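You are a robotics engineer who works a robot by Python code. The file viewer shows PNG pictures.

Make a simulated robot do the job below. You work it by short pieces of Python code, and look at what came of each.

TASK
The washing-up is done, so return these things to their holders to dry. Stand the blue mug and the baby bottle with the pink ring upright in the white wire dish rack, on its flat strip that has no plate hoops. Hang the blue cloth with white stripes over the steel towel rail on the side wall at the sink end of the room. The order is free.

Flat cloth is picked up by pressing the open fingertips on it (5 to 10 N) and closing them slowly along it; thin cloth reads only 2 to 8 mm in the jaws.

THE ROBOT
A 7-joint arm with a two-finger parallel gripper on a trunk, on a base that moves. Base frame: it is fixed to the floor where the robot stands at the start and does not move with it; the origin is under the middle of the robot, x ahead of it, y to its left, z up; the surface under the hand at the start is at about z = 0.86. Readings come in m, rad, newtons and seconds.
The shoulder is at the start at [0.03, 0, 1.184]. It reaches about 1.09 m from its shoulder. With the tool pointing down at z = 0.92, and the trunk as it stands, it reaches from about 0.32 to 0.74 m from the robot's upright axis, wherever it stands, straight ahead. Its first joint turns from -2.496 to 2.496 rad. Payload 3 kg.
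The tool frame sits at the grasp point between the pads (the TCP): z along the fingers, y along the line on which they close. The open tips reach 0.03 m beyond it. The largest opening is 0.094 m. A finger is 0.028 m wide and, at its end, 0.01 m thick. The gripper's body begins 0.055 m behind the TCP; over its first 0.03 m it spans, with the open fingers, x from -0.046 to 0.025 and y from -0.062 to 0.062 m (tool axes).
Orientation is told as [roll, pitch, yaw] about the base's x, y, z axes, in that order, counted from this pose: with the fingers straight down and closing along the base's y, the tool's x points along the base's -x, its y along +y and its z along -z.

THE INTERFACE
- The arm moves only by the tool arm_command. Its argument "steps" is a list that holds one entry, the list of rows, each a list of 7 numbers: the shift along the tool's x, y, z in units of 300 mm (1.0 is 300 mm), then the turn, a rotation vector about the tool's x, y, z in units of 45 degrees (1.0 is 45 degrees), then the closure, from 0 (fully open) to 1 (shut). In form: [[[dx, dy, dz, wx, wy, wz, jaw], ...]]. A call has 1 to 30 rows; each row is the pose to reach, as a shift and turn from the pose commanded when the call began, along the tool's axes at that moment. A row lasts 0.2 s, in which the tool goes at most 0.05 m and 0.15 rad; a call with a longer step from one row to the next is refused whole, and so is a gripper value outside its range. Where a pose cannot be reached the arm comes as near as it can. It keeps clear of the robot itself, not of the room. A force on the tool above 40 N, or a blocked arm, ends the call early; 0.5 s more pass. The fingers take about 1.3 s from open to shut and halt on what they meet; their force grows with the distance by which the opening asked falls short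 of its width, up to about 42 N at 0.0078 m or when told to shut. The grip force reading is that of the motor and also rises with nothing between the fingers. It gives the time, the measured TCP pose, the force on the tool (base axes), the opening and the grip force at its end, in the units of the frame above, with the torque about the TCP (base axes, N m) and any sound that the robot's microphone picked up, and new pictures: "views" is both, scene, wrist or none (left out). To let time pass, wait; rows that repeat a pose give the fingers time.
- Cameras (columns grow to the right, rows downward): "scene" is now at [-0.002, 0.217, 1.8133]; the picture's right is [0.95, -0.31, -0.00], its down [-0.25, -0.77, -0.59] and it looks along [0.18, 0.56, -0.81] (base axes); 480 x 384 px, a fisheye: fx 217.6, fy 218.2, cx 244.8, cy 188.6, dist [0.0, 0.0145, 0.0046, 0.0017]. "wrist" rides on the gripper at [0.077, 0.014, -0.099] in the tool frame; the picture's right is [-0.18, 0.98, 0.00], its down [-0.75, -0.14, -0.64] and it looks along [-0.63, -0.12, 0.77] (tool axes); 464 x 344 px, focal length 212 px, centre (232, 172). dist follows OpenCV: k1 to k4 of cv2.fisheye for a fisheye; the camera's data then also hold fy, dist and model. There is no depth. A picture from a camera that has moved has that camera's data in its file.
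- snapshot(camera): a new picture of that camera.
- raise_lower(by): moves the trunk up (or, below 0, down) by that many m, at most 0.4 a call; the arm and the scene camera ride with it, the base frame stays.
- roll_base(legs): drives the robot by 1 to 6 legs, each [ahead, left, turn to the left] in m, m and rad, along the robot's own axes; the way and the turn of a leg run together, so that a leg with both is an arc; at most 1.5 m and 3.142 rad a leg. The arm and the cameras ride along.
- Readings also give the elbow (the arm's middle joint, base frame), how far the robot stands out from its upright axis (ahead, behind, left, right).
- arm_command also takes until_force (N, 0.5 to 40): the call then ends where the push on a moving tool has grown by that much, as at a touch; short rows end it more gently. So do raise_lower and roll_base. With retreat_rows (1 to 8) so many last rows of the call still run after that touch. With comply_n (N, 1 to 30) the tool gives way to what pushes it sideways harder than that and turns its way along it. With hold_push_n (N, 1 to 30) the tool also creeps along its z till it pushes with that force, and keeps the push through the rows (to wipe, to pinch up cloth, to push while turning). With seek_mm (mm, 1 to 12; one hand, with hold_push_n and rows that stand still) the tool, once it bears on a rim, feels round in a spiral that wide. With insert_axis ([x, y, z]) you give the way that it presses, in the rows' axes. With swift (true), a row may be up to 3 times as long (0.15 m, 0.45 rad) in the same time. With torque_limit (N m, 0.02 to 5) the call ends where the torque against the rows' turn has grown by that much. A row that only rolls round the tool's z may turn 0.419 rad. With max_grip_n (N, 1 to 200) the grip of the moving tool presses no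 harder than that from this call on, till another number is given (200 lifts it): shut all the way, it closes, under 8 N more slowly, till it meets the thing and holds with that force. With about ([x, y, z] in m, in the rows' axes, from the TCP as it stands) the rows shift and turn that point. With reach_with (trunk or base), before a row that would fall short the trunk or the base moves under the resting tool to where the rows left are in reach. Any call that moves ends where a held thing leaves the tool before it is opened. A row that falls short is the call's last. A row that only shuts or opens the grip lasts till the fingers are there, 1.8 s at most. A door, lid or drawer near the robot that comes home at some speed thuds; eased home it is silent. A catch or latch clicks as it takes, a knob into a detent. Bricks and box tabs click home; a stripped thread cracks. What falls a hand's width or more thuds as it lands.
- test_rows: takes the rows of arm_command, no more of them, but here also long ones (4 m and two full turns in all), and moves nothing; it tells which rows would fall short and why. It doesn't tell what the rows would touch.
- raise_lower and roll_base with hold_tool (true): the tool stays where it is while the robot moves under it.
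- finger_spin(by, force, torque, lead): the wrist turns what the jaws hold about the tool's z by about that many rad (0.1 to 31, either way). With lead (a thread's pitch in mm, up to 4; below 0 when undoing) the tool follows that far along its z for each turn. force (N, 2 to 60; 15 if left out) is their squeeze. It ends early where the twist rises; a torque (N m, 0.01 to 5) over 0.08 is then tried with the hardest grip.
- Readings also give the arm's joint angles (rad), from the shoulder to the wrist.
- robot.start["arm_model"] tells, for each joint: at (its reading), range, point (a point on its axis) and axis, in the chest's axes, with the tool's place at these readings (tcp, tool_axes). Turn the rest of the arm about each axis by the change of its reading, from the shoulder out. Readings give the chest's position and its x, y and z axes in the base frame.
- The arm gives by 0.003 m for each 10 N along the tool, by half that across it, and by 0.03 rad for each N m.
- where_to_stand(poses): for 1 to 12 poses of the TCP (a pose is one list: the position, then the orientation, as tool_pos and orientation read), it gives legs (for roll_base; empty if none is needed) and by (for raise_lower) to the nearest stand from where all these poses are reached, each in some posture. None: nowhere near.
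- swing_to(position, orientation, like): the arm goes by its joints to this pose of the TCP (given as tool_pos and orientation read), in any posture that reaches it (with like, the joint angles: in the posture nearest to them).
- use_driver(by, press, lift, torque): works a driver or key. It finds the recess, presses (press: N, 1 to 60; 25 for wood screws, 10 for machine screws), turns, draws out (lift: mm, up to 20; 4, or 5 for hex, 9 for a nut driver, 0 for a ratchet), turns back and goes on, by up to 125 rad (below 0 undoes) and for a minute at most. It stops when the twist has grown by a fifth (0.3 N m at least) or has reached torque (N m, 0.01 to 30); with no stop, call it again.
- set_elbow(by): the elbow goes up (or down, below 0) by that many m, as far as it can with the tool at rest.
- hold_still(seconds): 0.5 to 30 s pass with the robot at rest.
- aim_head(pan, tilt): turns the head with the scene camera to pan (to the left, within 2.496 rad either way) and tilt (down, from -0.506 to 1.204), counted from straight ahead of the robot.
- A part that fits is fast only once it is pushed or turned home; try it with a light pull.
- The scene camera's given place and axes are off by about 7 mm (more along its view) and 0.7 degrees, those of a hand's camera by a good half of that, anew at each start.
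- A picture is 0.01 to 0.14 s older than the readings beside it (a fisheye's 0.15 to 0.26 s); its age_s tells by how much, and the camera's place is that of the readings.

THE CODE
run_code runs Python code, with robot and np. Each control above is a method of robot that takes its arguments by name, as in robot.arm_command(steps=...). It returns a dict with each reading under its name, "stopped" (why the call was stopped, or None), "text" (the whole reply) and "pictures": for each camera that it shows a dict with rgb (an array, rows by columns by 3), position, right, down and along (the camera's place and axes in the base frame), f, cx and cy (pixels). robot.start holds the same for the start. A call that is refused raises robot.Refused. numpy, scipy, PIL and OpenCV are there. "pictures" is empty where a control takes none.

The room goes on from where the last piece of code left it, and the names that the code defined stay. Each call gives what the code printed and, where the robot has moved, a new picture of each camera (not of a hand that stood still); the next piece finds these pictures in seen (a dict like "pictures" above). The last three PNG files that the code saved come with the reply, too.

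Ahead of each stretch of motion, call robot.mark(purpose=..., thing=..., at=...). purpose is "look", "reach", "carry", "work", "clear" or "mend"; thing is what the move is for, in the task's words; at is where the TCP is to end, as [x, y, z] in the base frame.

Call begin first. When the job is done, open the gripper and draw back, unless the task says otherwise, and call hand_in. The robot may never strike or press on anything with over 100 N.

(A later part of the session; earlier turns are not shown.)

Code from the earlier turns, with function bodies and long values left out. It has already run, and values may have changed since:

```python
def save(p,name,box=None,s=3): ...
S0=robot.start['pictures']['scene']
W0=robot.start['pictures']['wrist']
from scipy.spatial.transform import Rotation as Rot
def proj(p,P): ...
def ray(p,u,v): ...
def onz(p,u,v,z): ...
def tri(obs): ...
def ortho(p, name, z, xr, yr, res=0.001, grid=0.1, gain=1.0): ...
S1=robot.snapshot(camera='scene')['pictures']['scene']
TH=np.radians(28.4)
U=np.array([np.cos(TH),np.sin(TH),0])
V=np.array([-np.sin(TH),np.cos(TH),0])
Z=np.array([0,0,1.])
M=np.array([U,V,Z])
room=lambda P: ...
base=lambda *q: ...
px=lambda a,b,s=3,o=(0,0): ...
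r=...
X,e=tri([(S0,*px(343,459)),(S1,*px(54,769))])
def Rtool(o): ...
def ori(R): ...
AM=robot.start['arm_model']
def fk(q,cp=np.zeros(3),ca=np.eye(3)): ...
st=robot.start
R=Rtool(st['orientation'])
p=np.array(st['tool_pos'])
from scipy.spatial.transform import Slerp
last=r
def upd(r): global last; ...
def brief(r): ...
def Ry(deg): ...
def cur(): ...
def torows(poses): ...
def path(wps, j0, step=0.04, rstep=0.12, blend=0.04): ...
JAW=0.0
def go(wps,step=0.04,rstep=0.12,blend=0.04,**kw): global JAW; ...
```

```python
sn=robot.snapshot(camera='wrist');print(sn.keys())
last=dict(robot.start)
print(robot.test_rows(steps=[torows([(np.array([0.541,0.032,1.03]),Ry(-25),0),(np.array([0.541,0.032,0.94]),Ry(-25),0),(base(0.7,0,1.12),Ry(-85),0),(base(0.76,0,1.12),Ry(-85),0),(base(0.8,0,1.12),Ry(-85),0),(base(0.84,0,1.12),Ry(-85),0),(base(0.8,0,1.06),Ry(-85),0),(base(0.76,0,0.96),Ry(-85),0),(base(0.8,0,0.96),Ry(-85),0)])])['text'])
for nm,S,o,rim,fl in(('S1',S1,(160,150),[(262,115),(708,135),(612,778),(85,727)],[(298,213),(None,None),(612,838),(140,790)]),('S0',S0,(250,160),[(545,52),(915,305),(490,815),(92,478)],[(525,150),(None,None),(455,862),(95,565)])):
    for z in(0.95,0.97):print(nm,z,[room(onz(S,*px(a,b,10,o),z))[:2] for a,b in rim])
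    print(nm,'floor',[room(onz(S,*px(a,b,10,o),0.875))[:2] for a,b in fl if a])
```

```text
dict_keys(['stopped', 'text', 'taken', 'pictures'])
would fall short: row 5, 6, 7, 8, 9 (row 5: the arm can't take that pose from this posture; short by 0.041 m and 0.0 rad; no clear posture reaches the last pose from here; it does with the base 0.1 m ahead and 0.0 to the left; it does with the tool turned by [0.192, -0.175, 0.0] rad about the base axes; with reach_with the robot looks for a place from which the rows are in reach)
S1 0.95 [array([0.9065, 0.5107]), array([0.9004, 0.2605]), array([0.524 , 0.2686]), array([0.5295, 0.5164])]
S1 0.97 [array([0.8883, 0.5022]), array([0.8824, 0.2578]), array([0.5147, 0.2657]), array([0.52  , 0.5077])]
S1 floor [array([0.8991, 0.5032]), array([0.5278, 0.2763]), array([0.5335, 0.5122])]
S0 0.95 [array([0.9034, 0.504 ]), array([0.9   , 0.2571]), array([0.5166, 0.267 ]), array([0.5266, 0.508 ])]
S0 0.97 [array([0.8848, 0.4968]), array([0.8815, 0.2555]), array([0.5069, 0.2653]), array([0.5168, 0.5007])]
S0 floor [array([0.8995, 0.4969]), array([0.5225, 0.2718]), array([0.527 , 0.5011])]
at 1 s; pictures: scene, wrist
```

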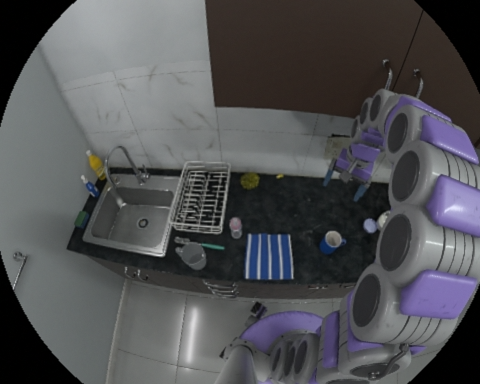

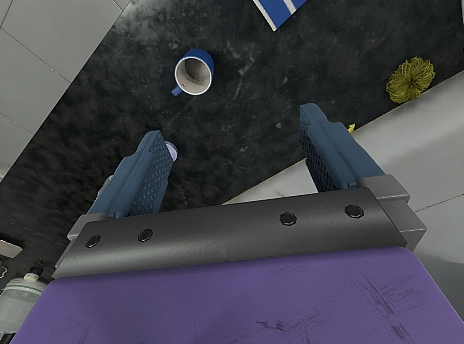

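```python
for z in(0.1,0.2,0.3):print(z,[room(onz(S1,*px(a,b),z))[:2] for a,b in[(870,933),(725,1010),(960,950)]])
robot.mark(purpose='reach',thing='blue mug',at=[0.541,0.032,0.935])
go([(np.array([0.541,0.032,1.025]),Ry(-25),0)])
W1=robot.snapshot(camera='wrist')['pictures']['wrist'];S2=robot.snapshot(camera='scene')['pictures']['scene']
save(W1,'a.png')
ortho(W1,'b.png',0.955,(0.44,0.64),(-0.07,0.13),0.00025,grid=0.02)
ortho(W0,'c.png',0.955,(0.44,0.64),(-0.07,0.13),0.00025,grid=0.02)
```

```text
0.1 [array([ 0.2333, -0.1916]), array([0.0276, 0.162 ]), array([ 0.1776, -0.429 ])]
0.2 [array([ 0.2268, -0.1721]), array([0.0331, 0.1609]), array([ 0.1743, -0.3957])]
0.3 [array([ 0.2203, -0.1527]), array([0.0386, 0.1597]), array([ 0.1711, -0.3623])]
stop None | t 4.6 pos [0.5411, 0.0304, 1.0259] room [ 0.4904 -0.2306  1.0259] ori [0.003, 0.0, -0.438] F [-0.4, -0.1, 0.7] w 0.0938 ff 0.1 q [-0.049, 0.312, -0.009, 0.426, 0.028, 0.166, 0.478] elbow [ 0.4001 -0.1892  1.4701]
  > joints allow a turn about the tool's z of: [2.793, -3.84]
at 5 s; pictures: scene, wrist, a.png, b.png, c.png
```

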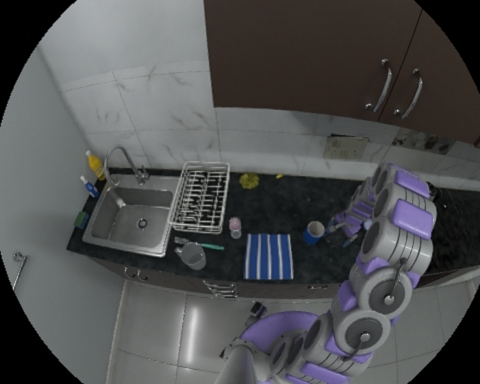

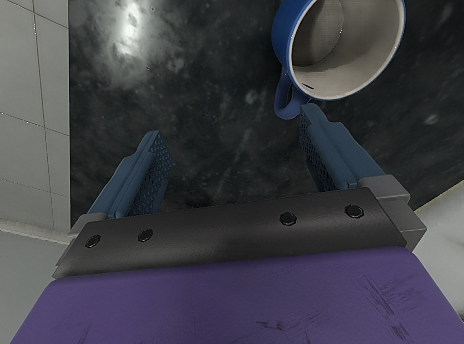

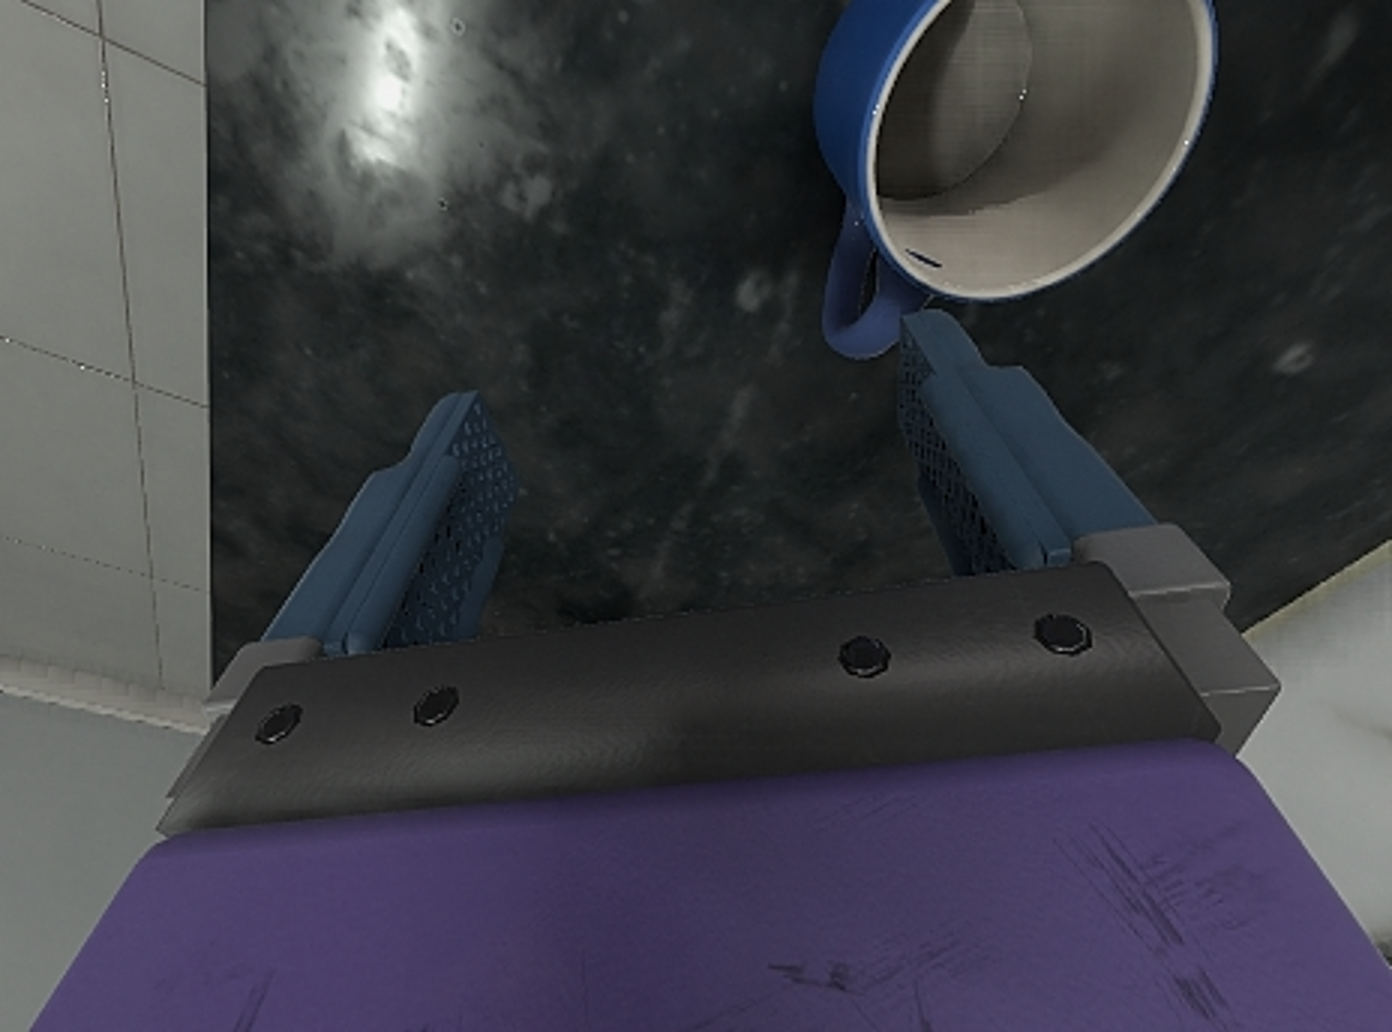

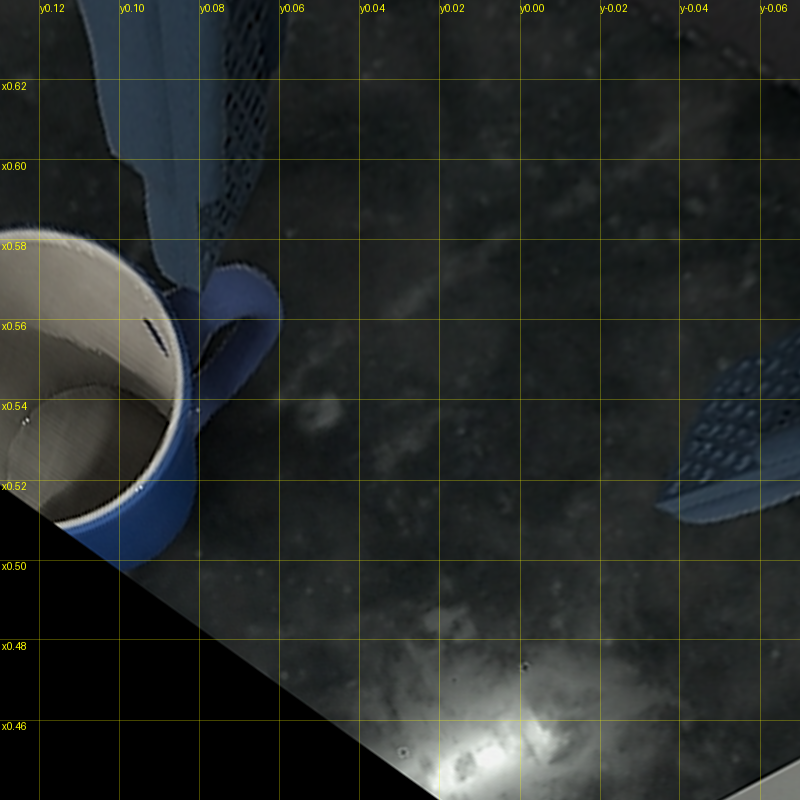

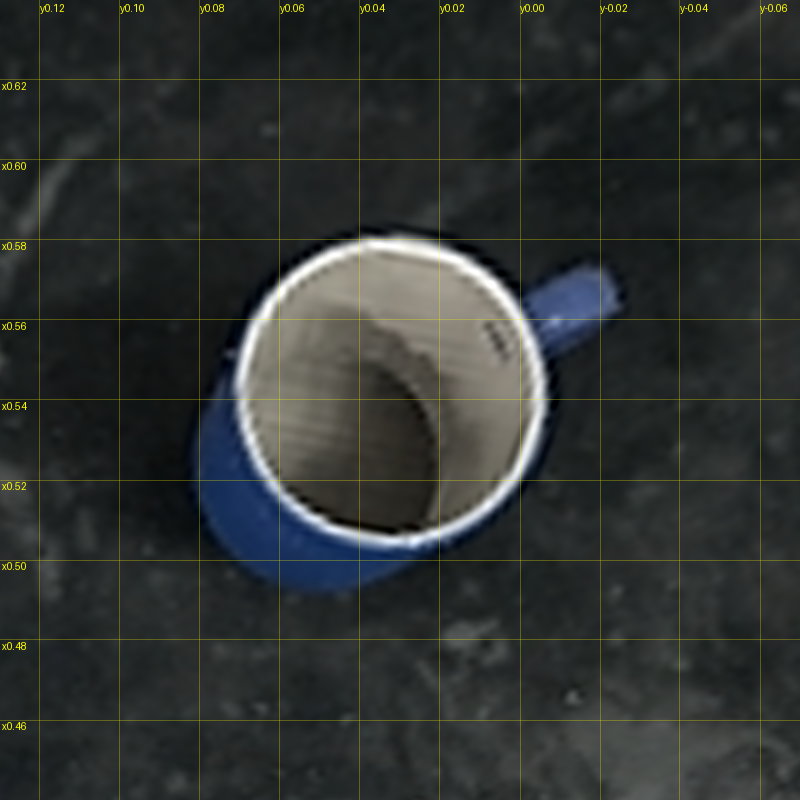

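```python
def snap(c): return robot.snapshot(camera=c)['pictures'][c]
W2=snap('wrist');S3=snap('scene')
ortho(W2,'a.png',0.955,(0.44,0.64),(0.02,0.22),0.00025,grid=0.02)
ortho(S3,'b.png',0.86,(0.1,1.2),(-0.3,1.0),0.001,gain=1.4)
print(np.abs(W2['rgb'].astype(int)-W1['rgb']).mean())
save(S3,'c.png')
```

```text
2.41557028535151
at 5 s; pictures: a.png, b.png, c.png
```

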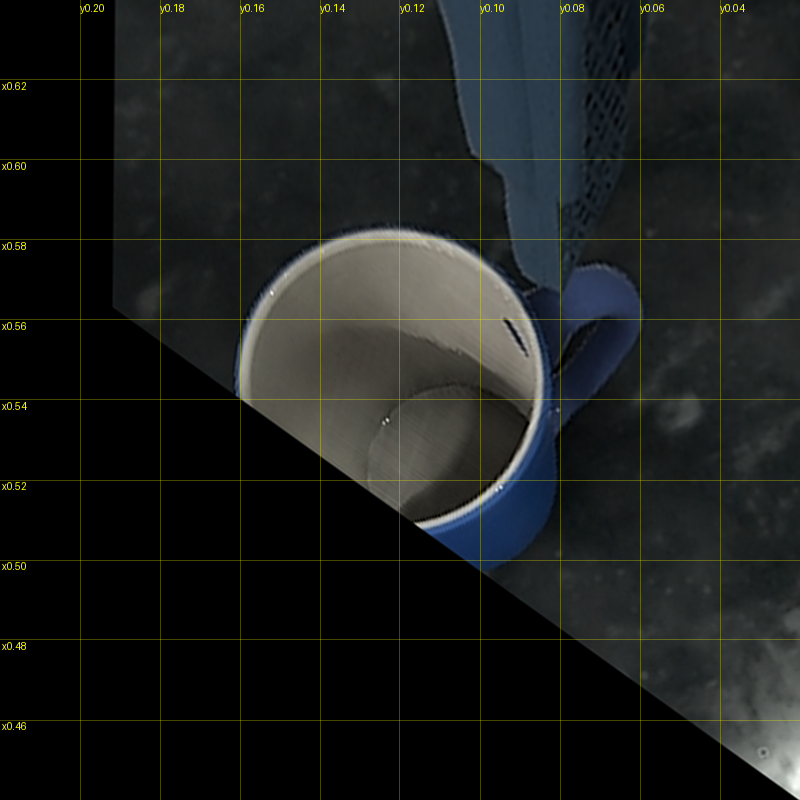

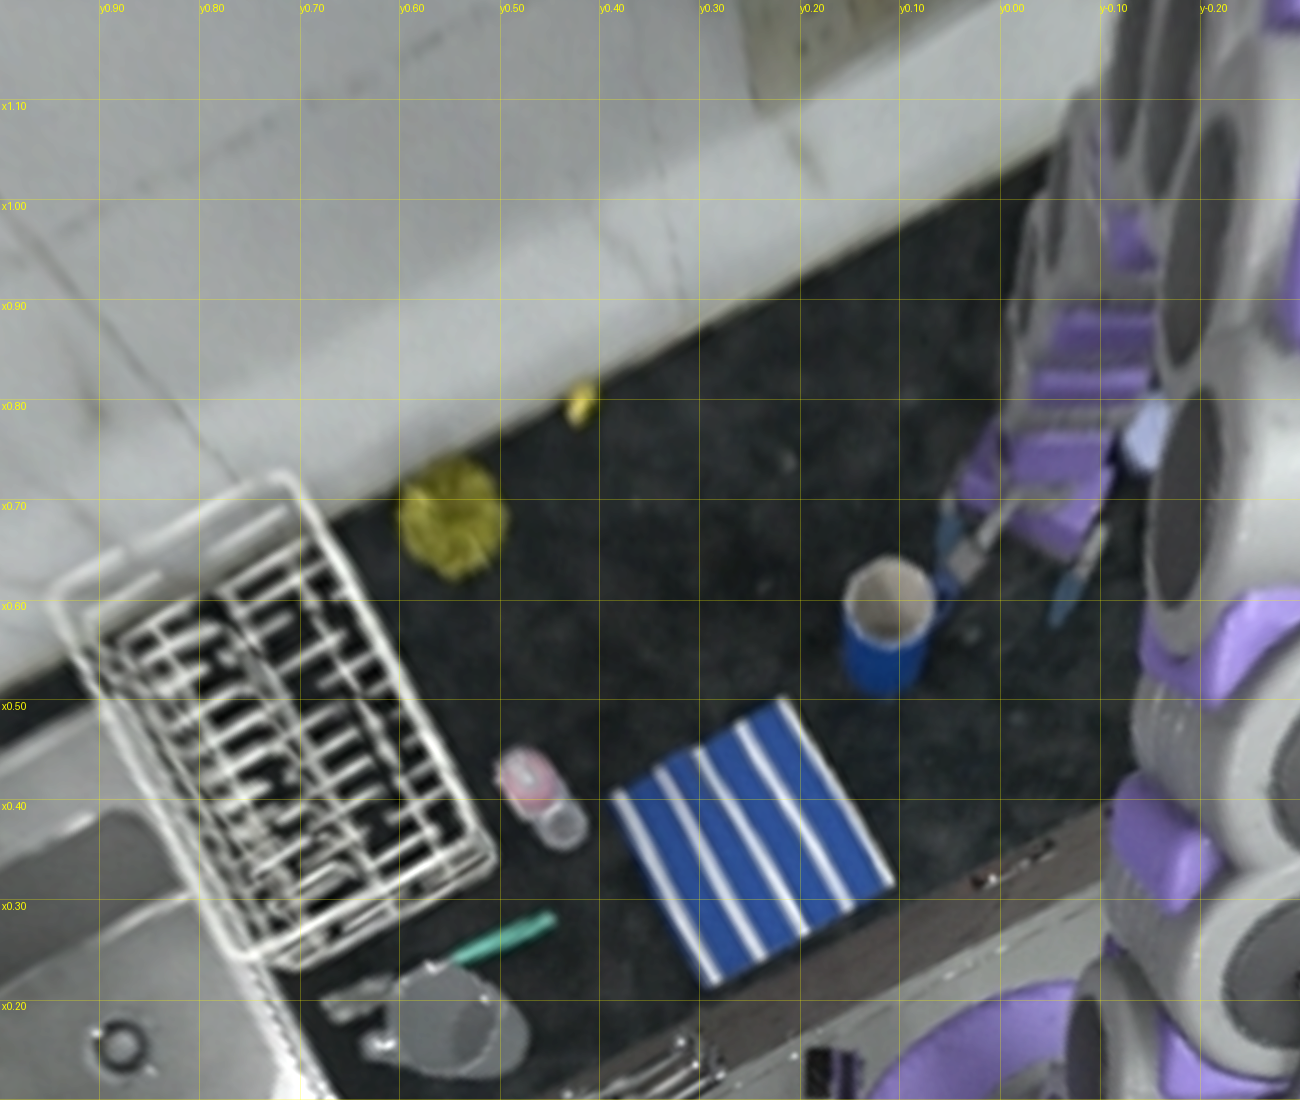

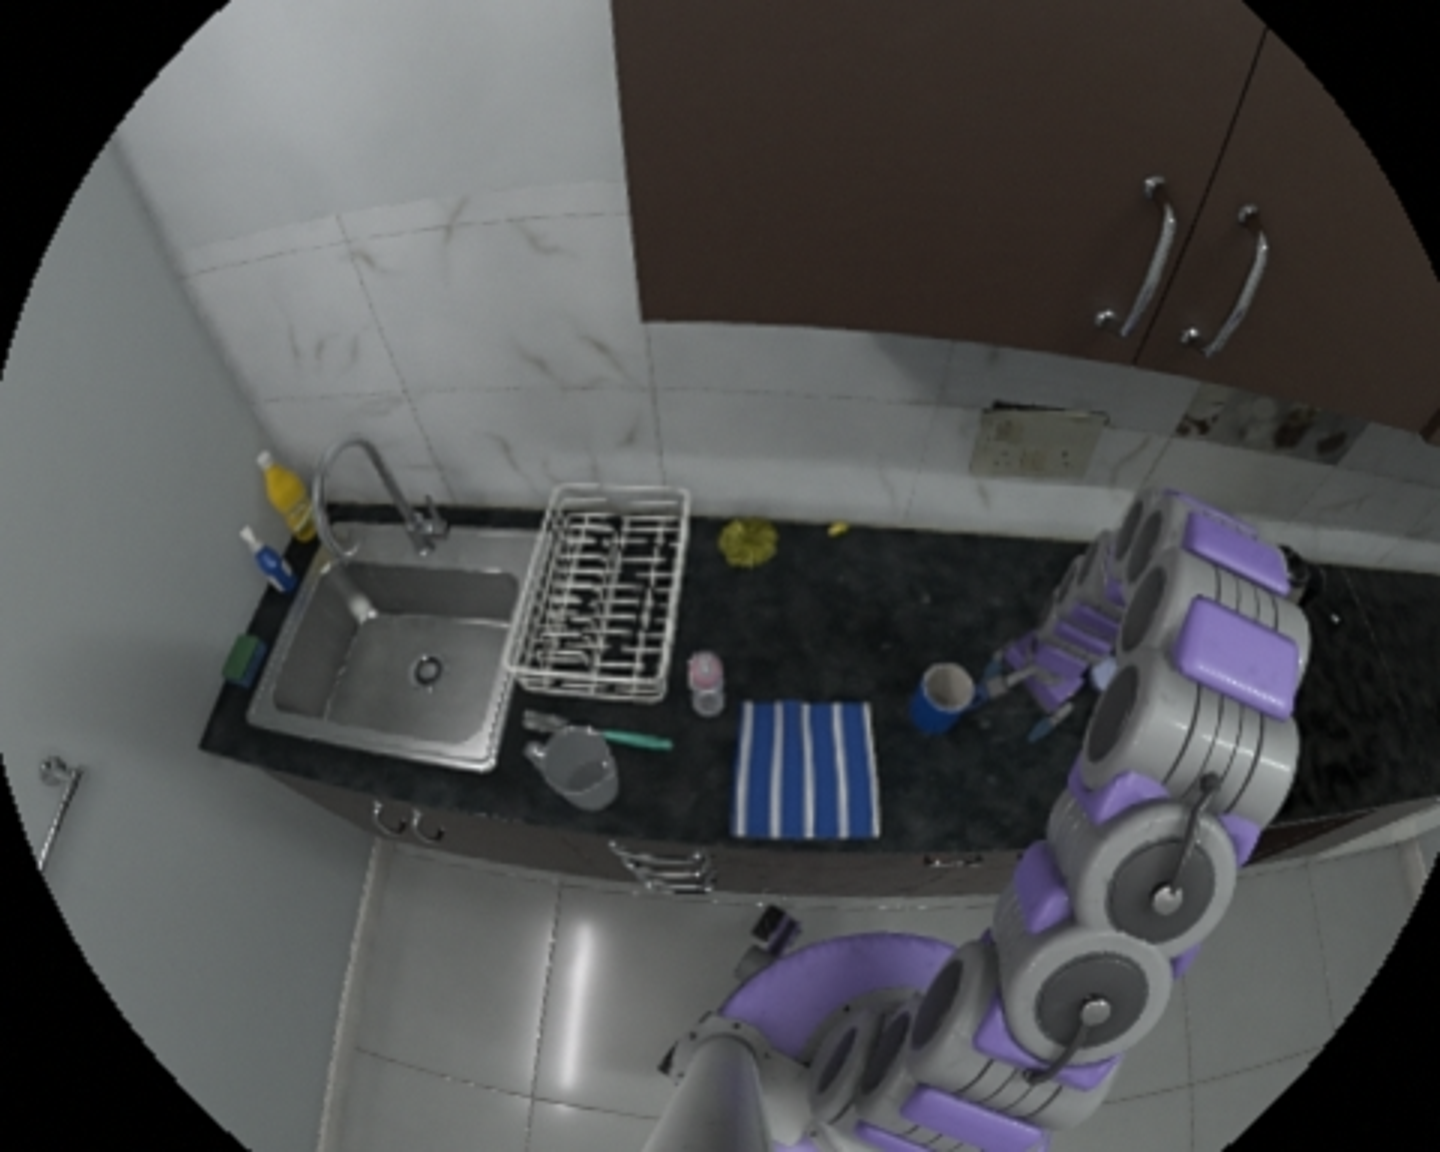

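```python
robot.mark(purpose='reach',thing='blue mug',at=[0.544,0.122,0.935])
go([(np.array([0.544,0.122,1.005]),Ry(-25),0)],step=0.03)
W3=snap('wrist')
save(W3,'a.png')
ortho(W3,'b.png',0.954,(0.44,0.64),(0.02,0.22),0.00025,grid=0.02)
p,R=cur()
for z in(0.026,0.03):
    print([R.T@(onz(W3,*px(a,b),p[2]-z)-p) for a,b in[(478,392),(902,317),(520,485),(900,430)]])
```

```text
stop None | t 6.2 pos [0.5427, 0.1236, 1.0075] room [ 0.5362 -0.1494  1.0075] ori [-0.005, -0.002, -0.438] F [0.1, -0.2, 0.2] w 0.0938 ff 0.1 q [-0.182, 0.337, -0.061, 0.403, 0.127, 0.173, 0.613] elbow [ 0.4374 -0.12    1.447 ]
  > joints allow a turn about the tool's z of: [2.443, -3.84]
[array([ 0.0184, -0.0471,  0.0262]), array([0.0188, 0.0444, 0.0257]), array([-0.0077, -0.0473,  0.0263]), array([-0.0085,  0.0444,  0.0258])]
[array([ 0.0165, -0.0491,  0.0302]), array([0.0169, 0.0454, 0.0297]), array([-0.0104, -0.0492,  0.0303]), array([-0.0113,  0.0455,  0.0298])]
at 6 s; pictures: scene, wrist, a.png, b.png
```

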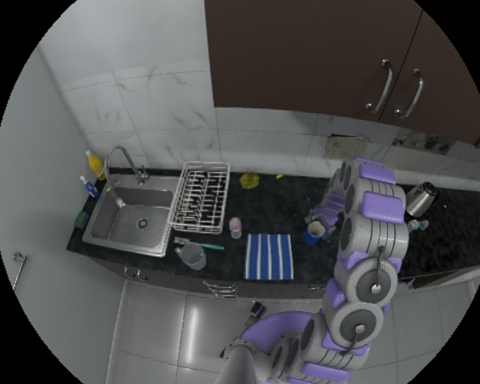

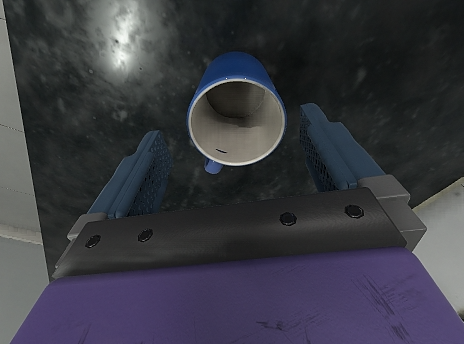

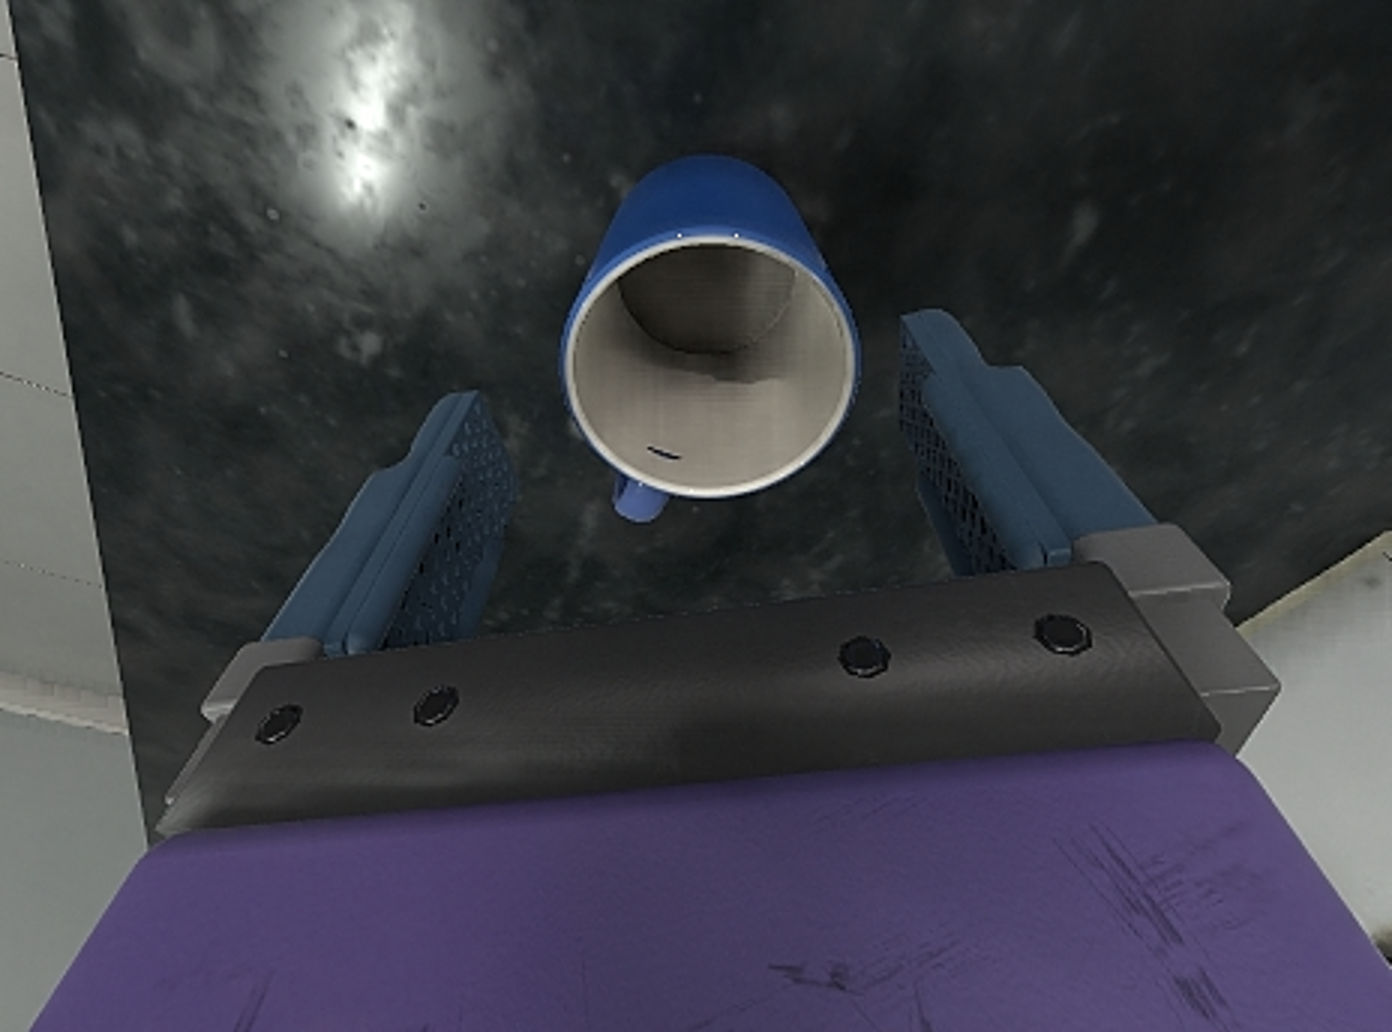

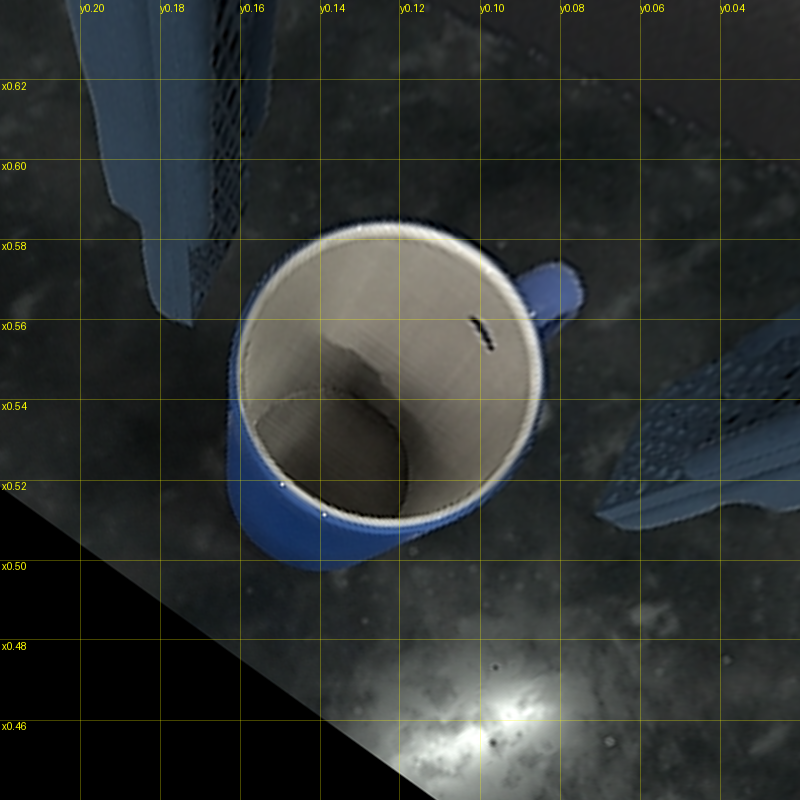

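```python
go([(np.array([0.548,0.123,0.938]),Ry(-25),0)],step=0.02)
def grip(j,n=1,**kw):
    global JAW
    r=upd(robot.arm_command(steps=[[[0,0,0,0,0,0,float(JAW+(j-JAW)*(i+1)/n)] for i in range(n)]],**kw));JAW=j;brief(r);return r
if last['stopped'] is None and np.linalg.norm(last['wrist_force'])<3:
    grip(1.0,max_grip_n=25)
```

```text
stop None | t 7.5 pos [0.5486, 0.1239, 0.9357] room [ 0.5415 -0.1519  0.9357] ori [-0.005, -0.001, -0.438] F [0.5, 0.9, -0.7] w 0.0938 ff 0.0 q [-0.162, 0.398, -0.073, 0.377, 0.122, 0.147, 0.625] elbow [ 0.4589 -0.1252  1.3819]
  > joints allow a turn about the tool's z of: [2.443, -3.665]
stop None | t 8.6 pos [0.5489, 0.1241, 0.9358] room [ 0.5419 -0.1519  0.9358] ori [0.001, 0.004, -0.432] F [0.2, -0.5, -0.4] w 0.0799 ff 24.5 q [-0.166, 0.398, -0.066, 0.377, 0.124, 0.147, 0.607] elbow [ 0.461  -0.1311  1.384 ]
  > mean force: [0.46, 0.26, -0.21]
  > joints allow a turn about the tool's z of: [2.443, -3.665]
at 9 s; pictures: scene, wrist
```

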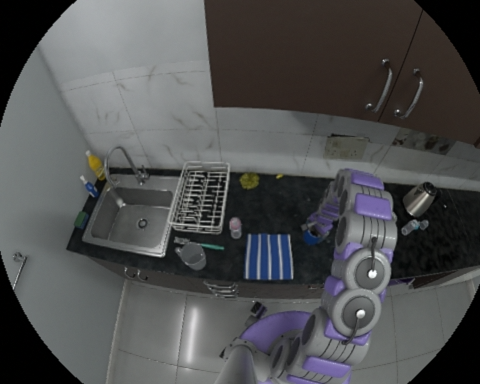

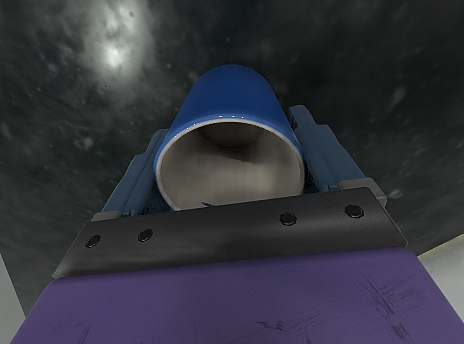

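```python
from scipy.optimize import least_squares
def ik(p,R,cp=None,ca=None,q0=None):
    cp=np.array(last['chest position']) if cp is None else cp; ca=last['chest axes'] if ca is None else ca
    q0=np.array(last['joint angles'] if q0 is None else q0);rg=np.array(AM['range'])
    def f(q):
        pts,T=fk(q,cp,ca);return np.r_[pts[-1]-p,0.3*Rot.from_matrix(T.T@R).as_rotvec(),0.003*q[2]]
    s=least_squares(f,np.clip(q0,rg[:,0]+1e-3,rg[:,1]-1e-3),bounds=(rg[:,0],rg[:,1]))
    return s.x,np.linalg.norm(s.fun[:6]),room(fk(s.x,cp,ca)[0])
print(ik(base(0.56,-0.06,1.10),Ry(-88)))
cp=np.array(last['chest position'])+base(0,0.36,0)
print(ik(base(0.73,0.33,1.06),Ry(-88),cp))
print(ik(base(0.60,0.33,1.13),Ry(-88),cp))
print(ik(base(0.53,0.21,1.13),Ry(-88),cp))
print('handle',room(onz(S1,*px(660,858),0.77)),'wheel',room(onz(S1,*px(775,908),0.06)))
robot.mark(purpose='carry',thing='blue mug',at=[float(a) for a in base(0.73,0.33,0.953)])
go([(np.array([0.549,0.124,1.0]),Ry(-30),1),(base(0.56,-0.06,1.11),Ry(-88),1)],step=0.035,rstep=0.125)
```

```text
(array([-0.4117,  0.3201, -0.    ,  0.3077, -0.0004,  0.3166,  1.9478]), np.float64(4.853381138528722e-10), array([[ 0.0266, -0.0145,  1.1846],
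       [ 0.0542, -0.0169,  1.4028],
       [ 0.1656, -0.0267,  1.4809],
       [ 0.4149, -0.0478,  1.4971],
       [ 0.4702, -0.0524,  1.4574],
       [ 0.56  , -0.06  ,  1.295 ],
       [ 0.5599, -0.06  ,  1.235 ],
       [ 0.56  , -0.06  ,  1.1   ]]))
(array([-0.4761,  0.4793,  0.0011,  0.0074, -0.0007,  0.5237,  2.0098]), np.float64(0.05822767759049993), array([[0.0266, 0.3455, 1.1846],
       [0.0543, 0.3449, 1.4028],
       [0.1894, 0.3418, 1.4208],
       [0.419 , 0.3368, 1.3201],
       [0.4868, 0.3354, 1.3271],
       [0.6619, 0.3315, 1.265 ],
       [0.6679, 0.3314, 1.2053],
       [0.6817, 0.3311, 1.071 ]]))
(array([-0.4697,  0.323 , -0.    ,  0.2552, -0.0004,  0.3837,  2.0058]), np.float64(1.6409936125419337e-12), array([[0.0266, 0.3455, 1.1846],
       [0.0543, 0.3447, 1.4028],
       [0.1667, 0.3413, 1.4799],
       [0.417 , 0.3348, 1.4939],
       [0.4792, 0.3332, 1.4661],
       [0.6   , 0.33  , 1.325 ],
       [0.5999, 0.33  , 1.265 ],
       [0.6   , 0.33  , 1.13  ]]))
(array([-0.2337,  0.2895, -0.    ,  0.3354, -0.0002,  0.3102,  1.7698]), np.float64(5.513648465381447e-09), array([[0.0266, 0.3455, 1.1846],
       [0.0534, 0.3383, 1.4028],
       [0.1539, 0.3109, 1.4908],
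       [0.3931, 0.2467, 1.5298],
       [0.446 , 0.2326, 1.4891],
       [0.53  , 0.21  , 1.325 ],
       [0.5299, 0.21  , 1.265 ],
       [0.53  , 0.21  , 1.13  ]]))
handle [0.2986 0.27   0.77  ] wheel [0.3014 0.0491 0.06  ]
stop None | t 11.6 pos [0.5215, 0.2105, 1.1101] room [ 0.5589 -0.0629  1.1101] ori [0.003, 0.0, -1.539] F [-0.2, 0.6, -1.6] w 0.08 ff 24.2 q [-0.178, 0.26, -0.253, 0.389, 0.501, 0.267, 1.724] elbow [ 0.4138 -0.0165  1.5226]
  > joints allow a turn about the tool's z of: [1.222, -5.236]
at 12 s; pictures: scene, wrist
```

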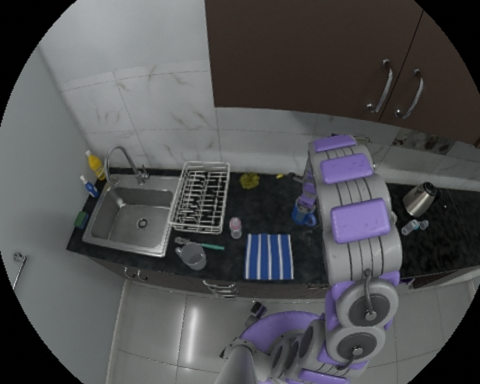

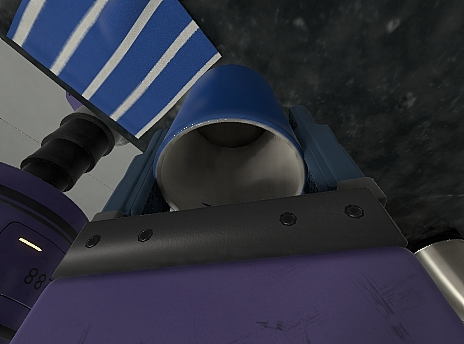

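```python
W4=snap('wrist')
d=base(-0.003,0.37,0)
r=upd(robot.roll_base(legs=[[float(d[0]),float(d[1]),0.0]]));brief(r);print(r['robot x, y, heading'],room([*r['robot x, y, heading'][:2],0]))
def fixw(W):
    W=dict(W);R=Rtool(last['orientation']);W['position']=W['position']-R@[0.003,-0.002,0];return W
def toroom(p):
    q=dict(p)
    for k in('position','right','down','along'):q[k]=room(p[k])
    return q
W5=fixw(snap('wrist'));S5=snap('scene')
save(W5,'a.png');save(S5,'b.png')
ortho(toroom(W5),'c.png',0.875,(0.3,1.0),(0.0,0.7),0.0007,grid=0.05)
```

```text
stop None | t 14.6 pos [0.3423, 0.538, 1.1109] room [0.557  0.3104 1.1109] ori [0.003, 0.0, -1.539] F [-0.7, -0.3, -2.4] w 0.08 ff 24.2 q [-0.178, 0.26, -0.253, 0.389, 0.501, 0.267, 1.724] elbow [0.4115 0.3514 1.5209]
[-0.1804, 0.3264, 0.001] [-0.0034  0.3729  0.    ]
at 15 s; pictures: scene, wrist, a.png, b.png, c.png
```

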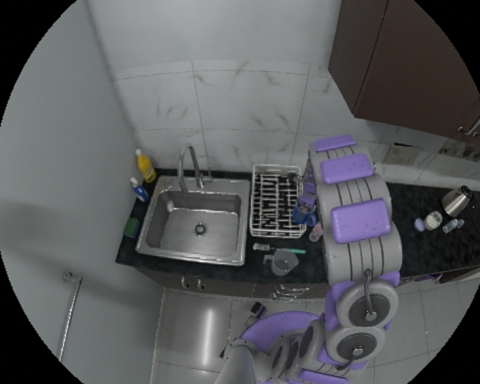

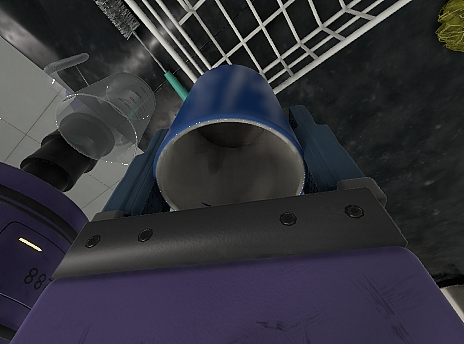

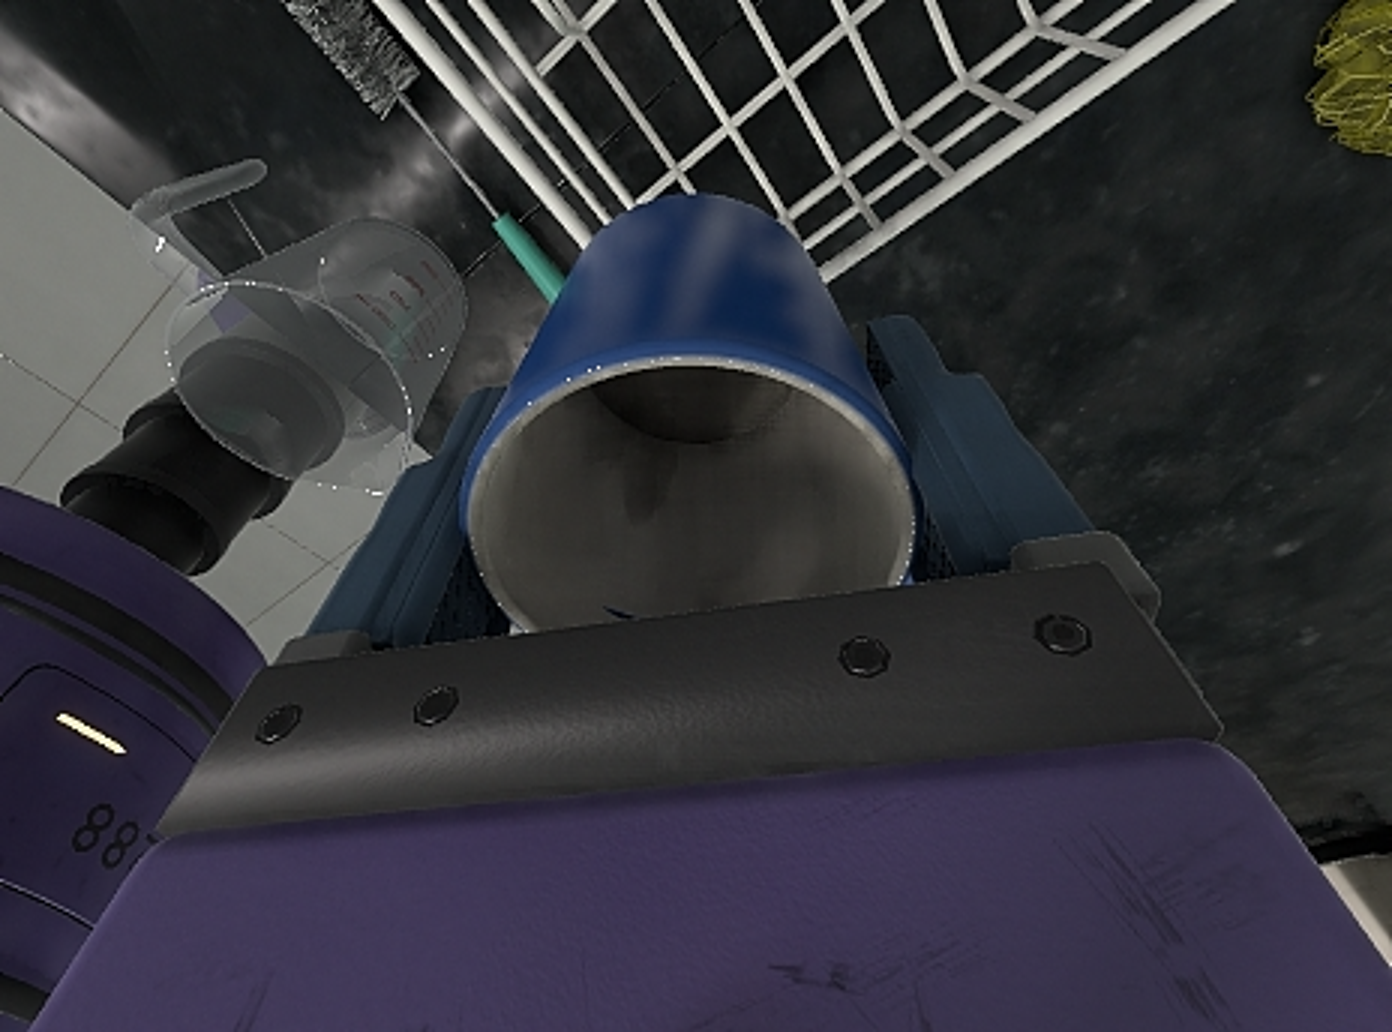

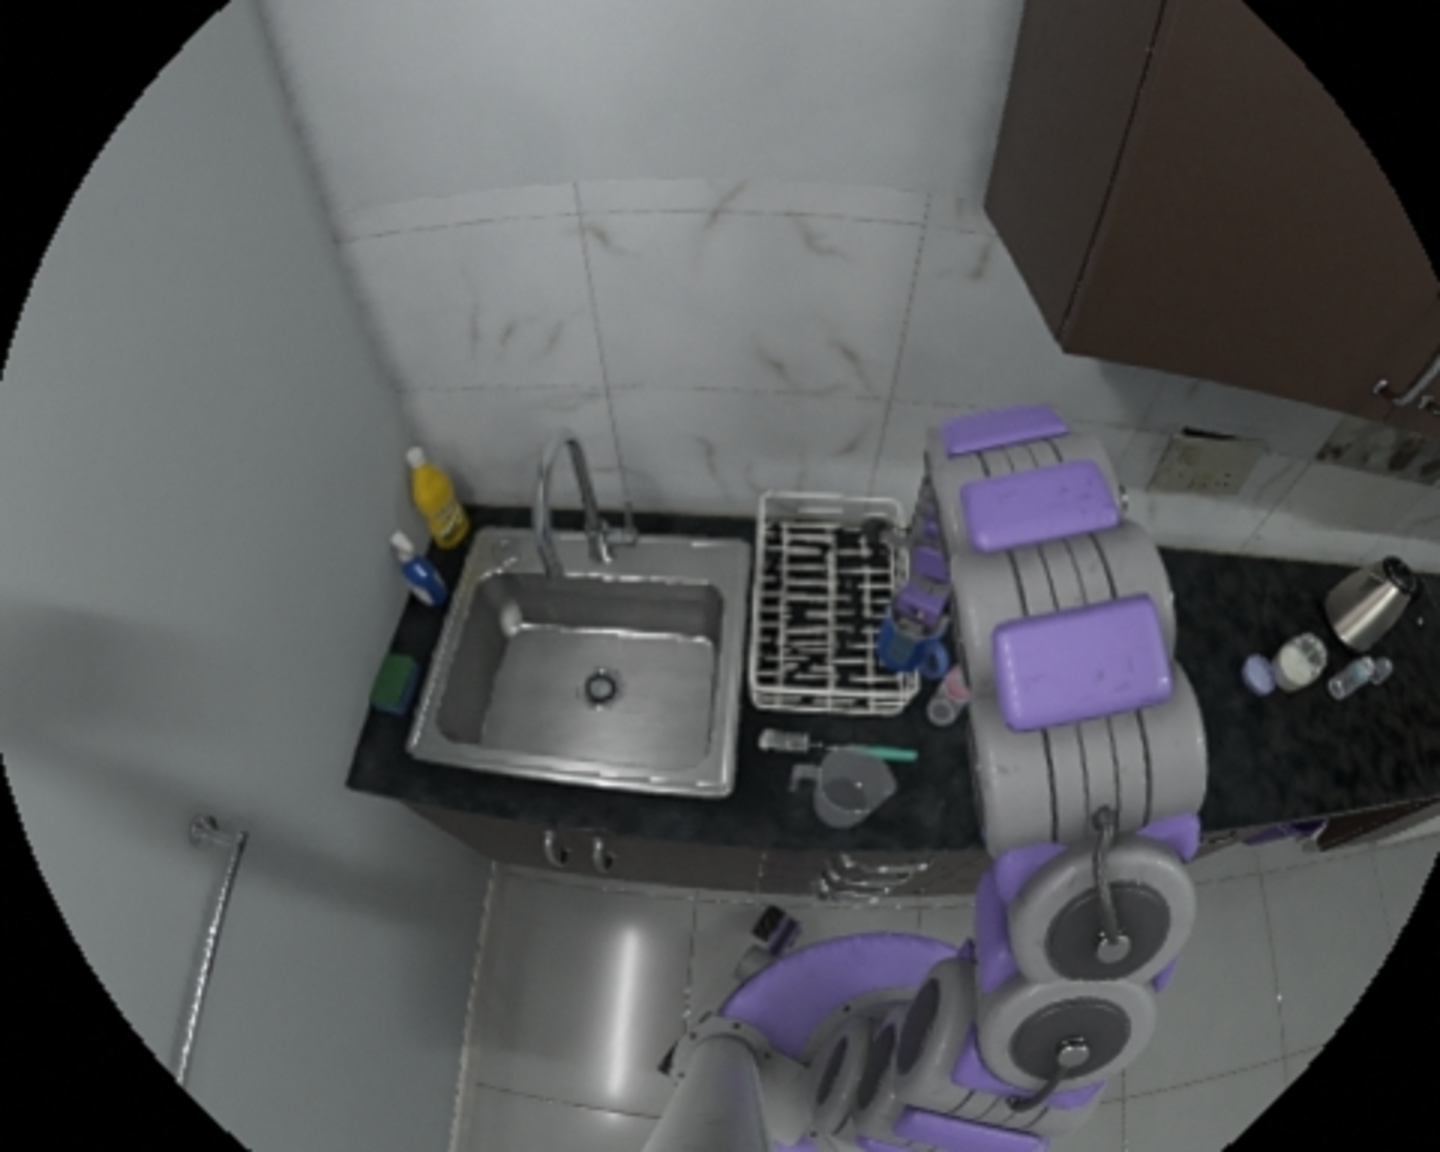

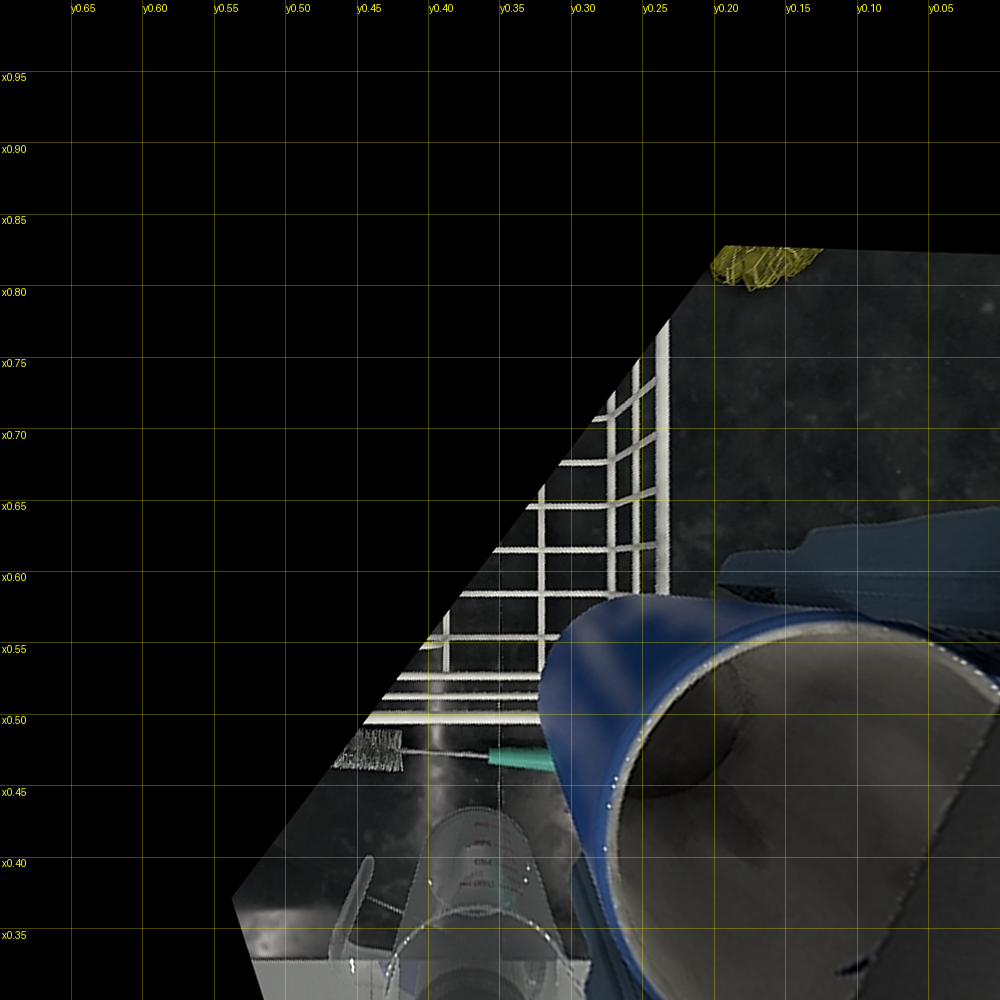

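```python
X,e=tri([(S5,*px(1064,351)),(S3,*px(642,321))]);print('cab',room(X),e)
X,e=tri([(S5,*px(204,830)),(S3,*px(53,770)),(S0,*px(343,459))]);print('flange',room(X),e)
X,e=tri([(S5,*px(246,831)),(S3,*px(80,765)),(S0,*px(365,474))]);print('railend',room(X),e)
t=robot.test_rows(steps=[torows([(base(0.725,0.331,1.045),Ry(-88),1),(base(0.725,0.331,0.94),Ry(-88),1)])])['text'];print(t)
if 'would fall short' not in t:
    go([(base(0.63,0.325,1.085),Ry(-88),1),(base(0.725,0.331,1.045),Ry(-88),1)],step=0.03)
    W6=fixw(snap('wrist'));S6=snap('scene')
    save(W6,'a.png');save(S6,'b.png',(230,140,370,290),7)
    ortho(toroom(W6),'c.png',0.875,(0.45,0.95),(0.05,0.55),0.0005,grid=0.05)
```

```text
cab [0.5931 0.2452 1.5053] [array([ 0. , -0.2]), array([0. , 0.2])]
flange [0.1649 1.184  1.1383] [array([ 0.2, -0.5]), array([0.1, 1. ]), array([ 0. , -0.5])]
railend [0.1822 1.1092 1.1416] [array([ 0.4, -1.1]), array([0.1, 2.1]), array([ 0.2, -1.2])]
every row is in reach
stop None | t 17.0 pos [0.4797, 0.6351, 1.0452] room [0.724  0.3305 1.0452] ori [0.003, 0.0, -1.539] F [0.7, 0.0, -3.8] w 0.08 ff 24.1 q [-0.07, 0.499, -0.265, 0.059, 0.035, 0.463, 2.129] elbow [0.5063 0.3122 1.3667]
  > joints allow a turn about the tool's z of: [1.047, -5.061]
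at 17 s; pictures: scene, wrist, a.png, b.png, c.png
```

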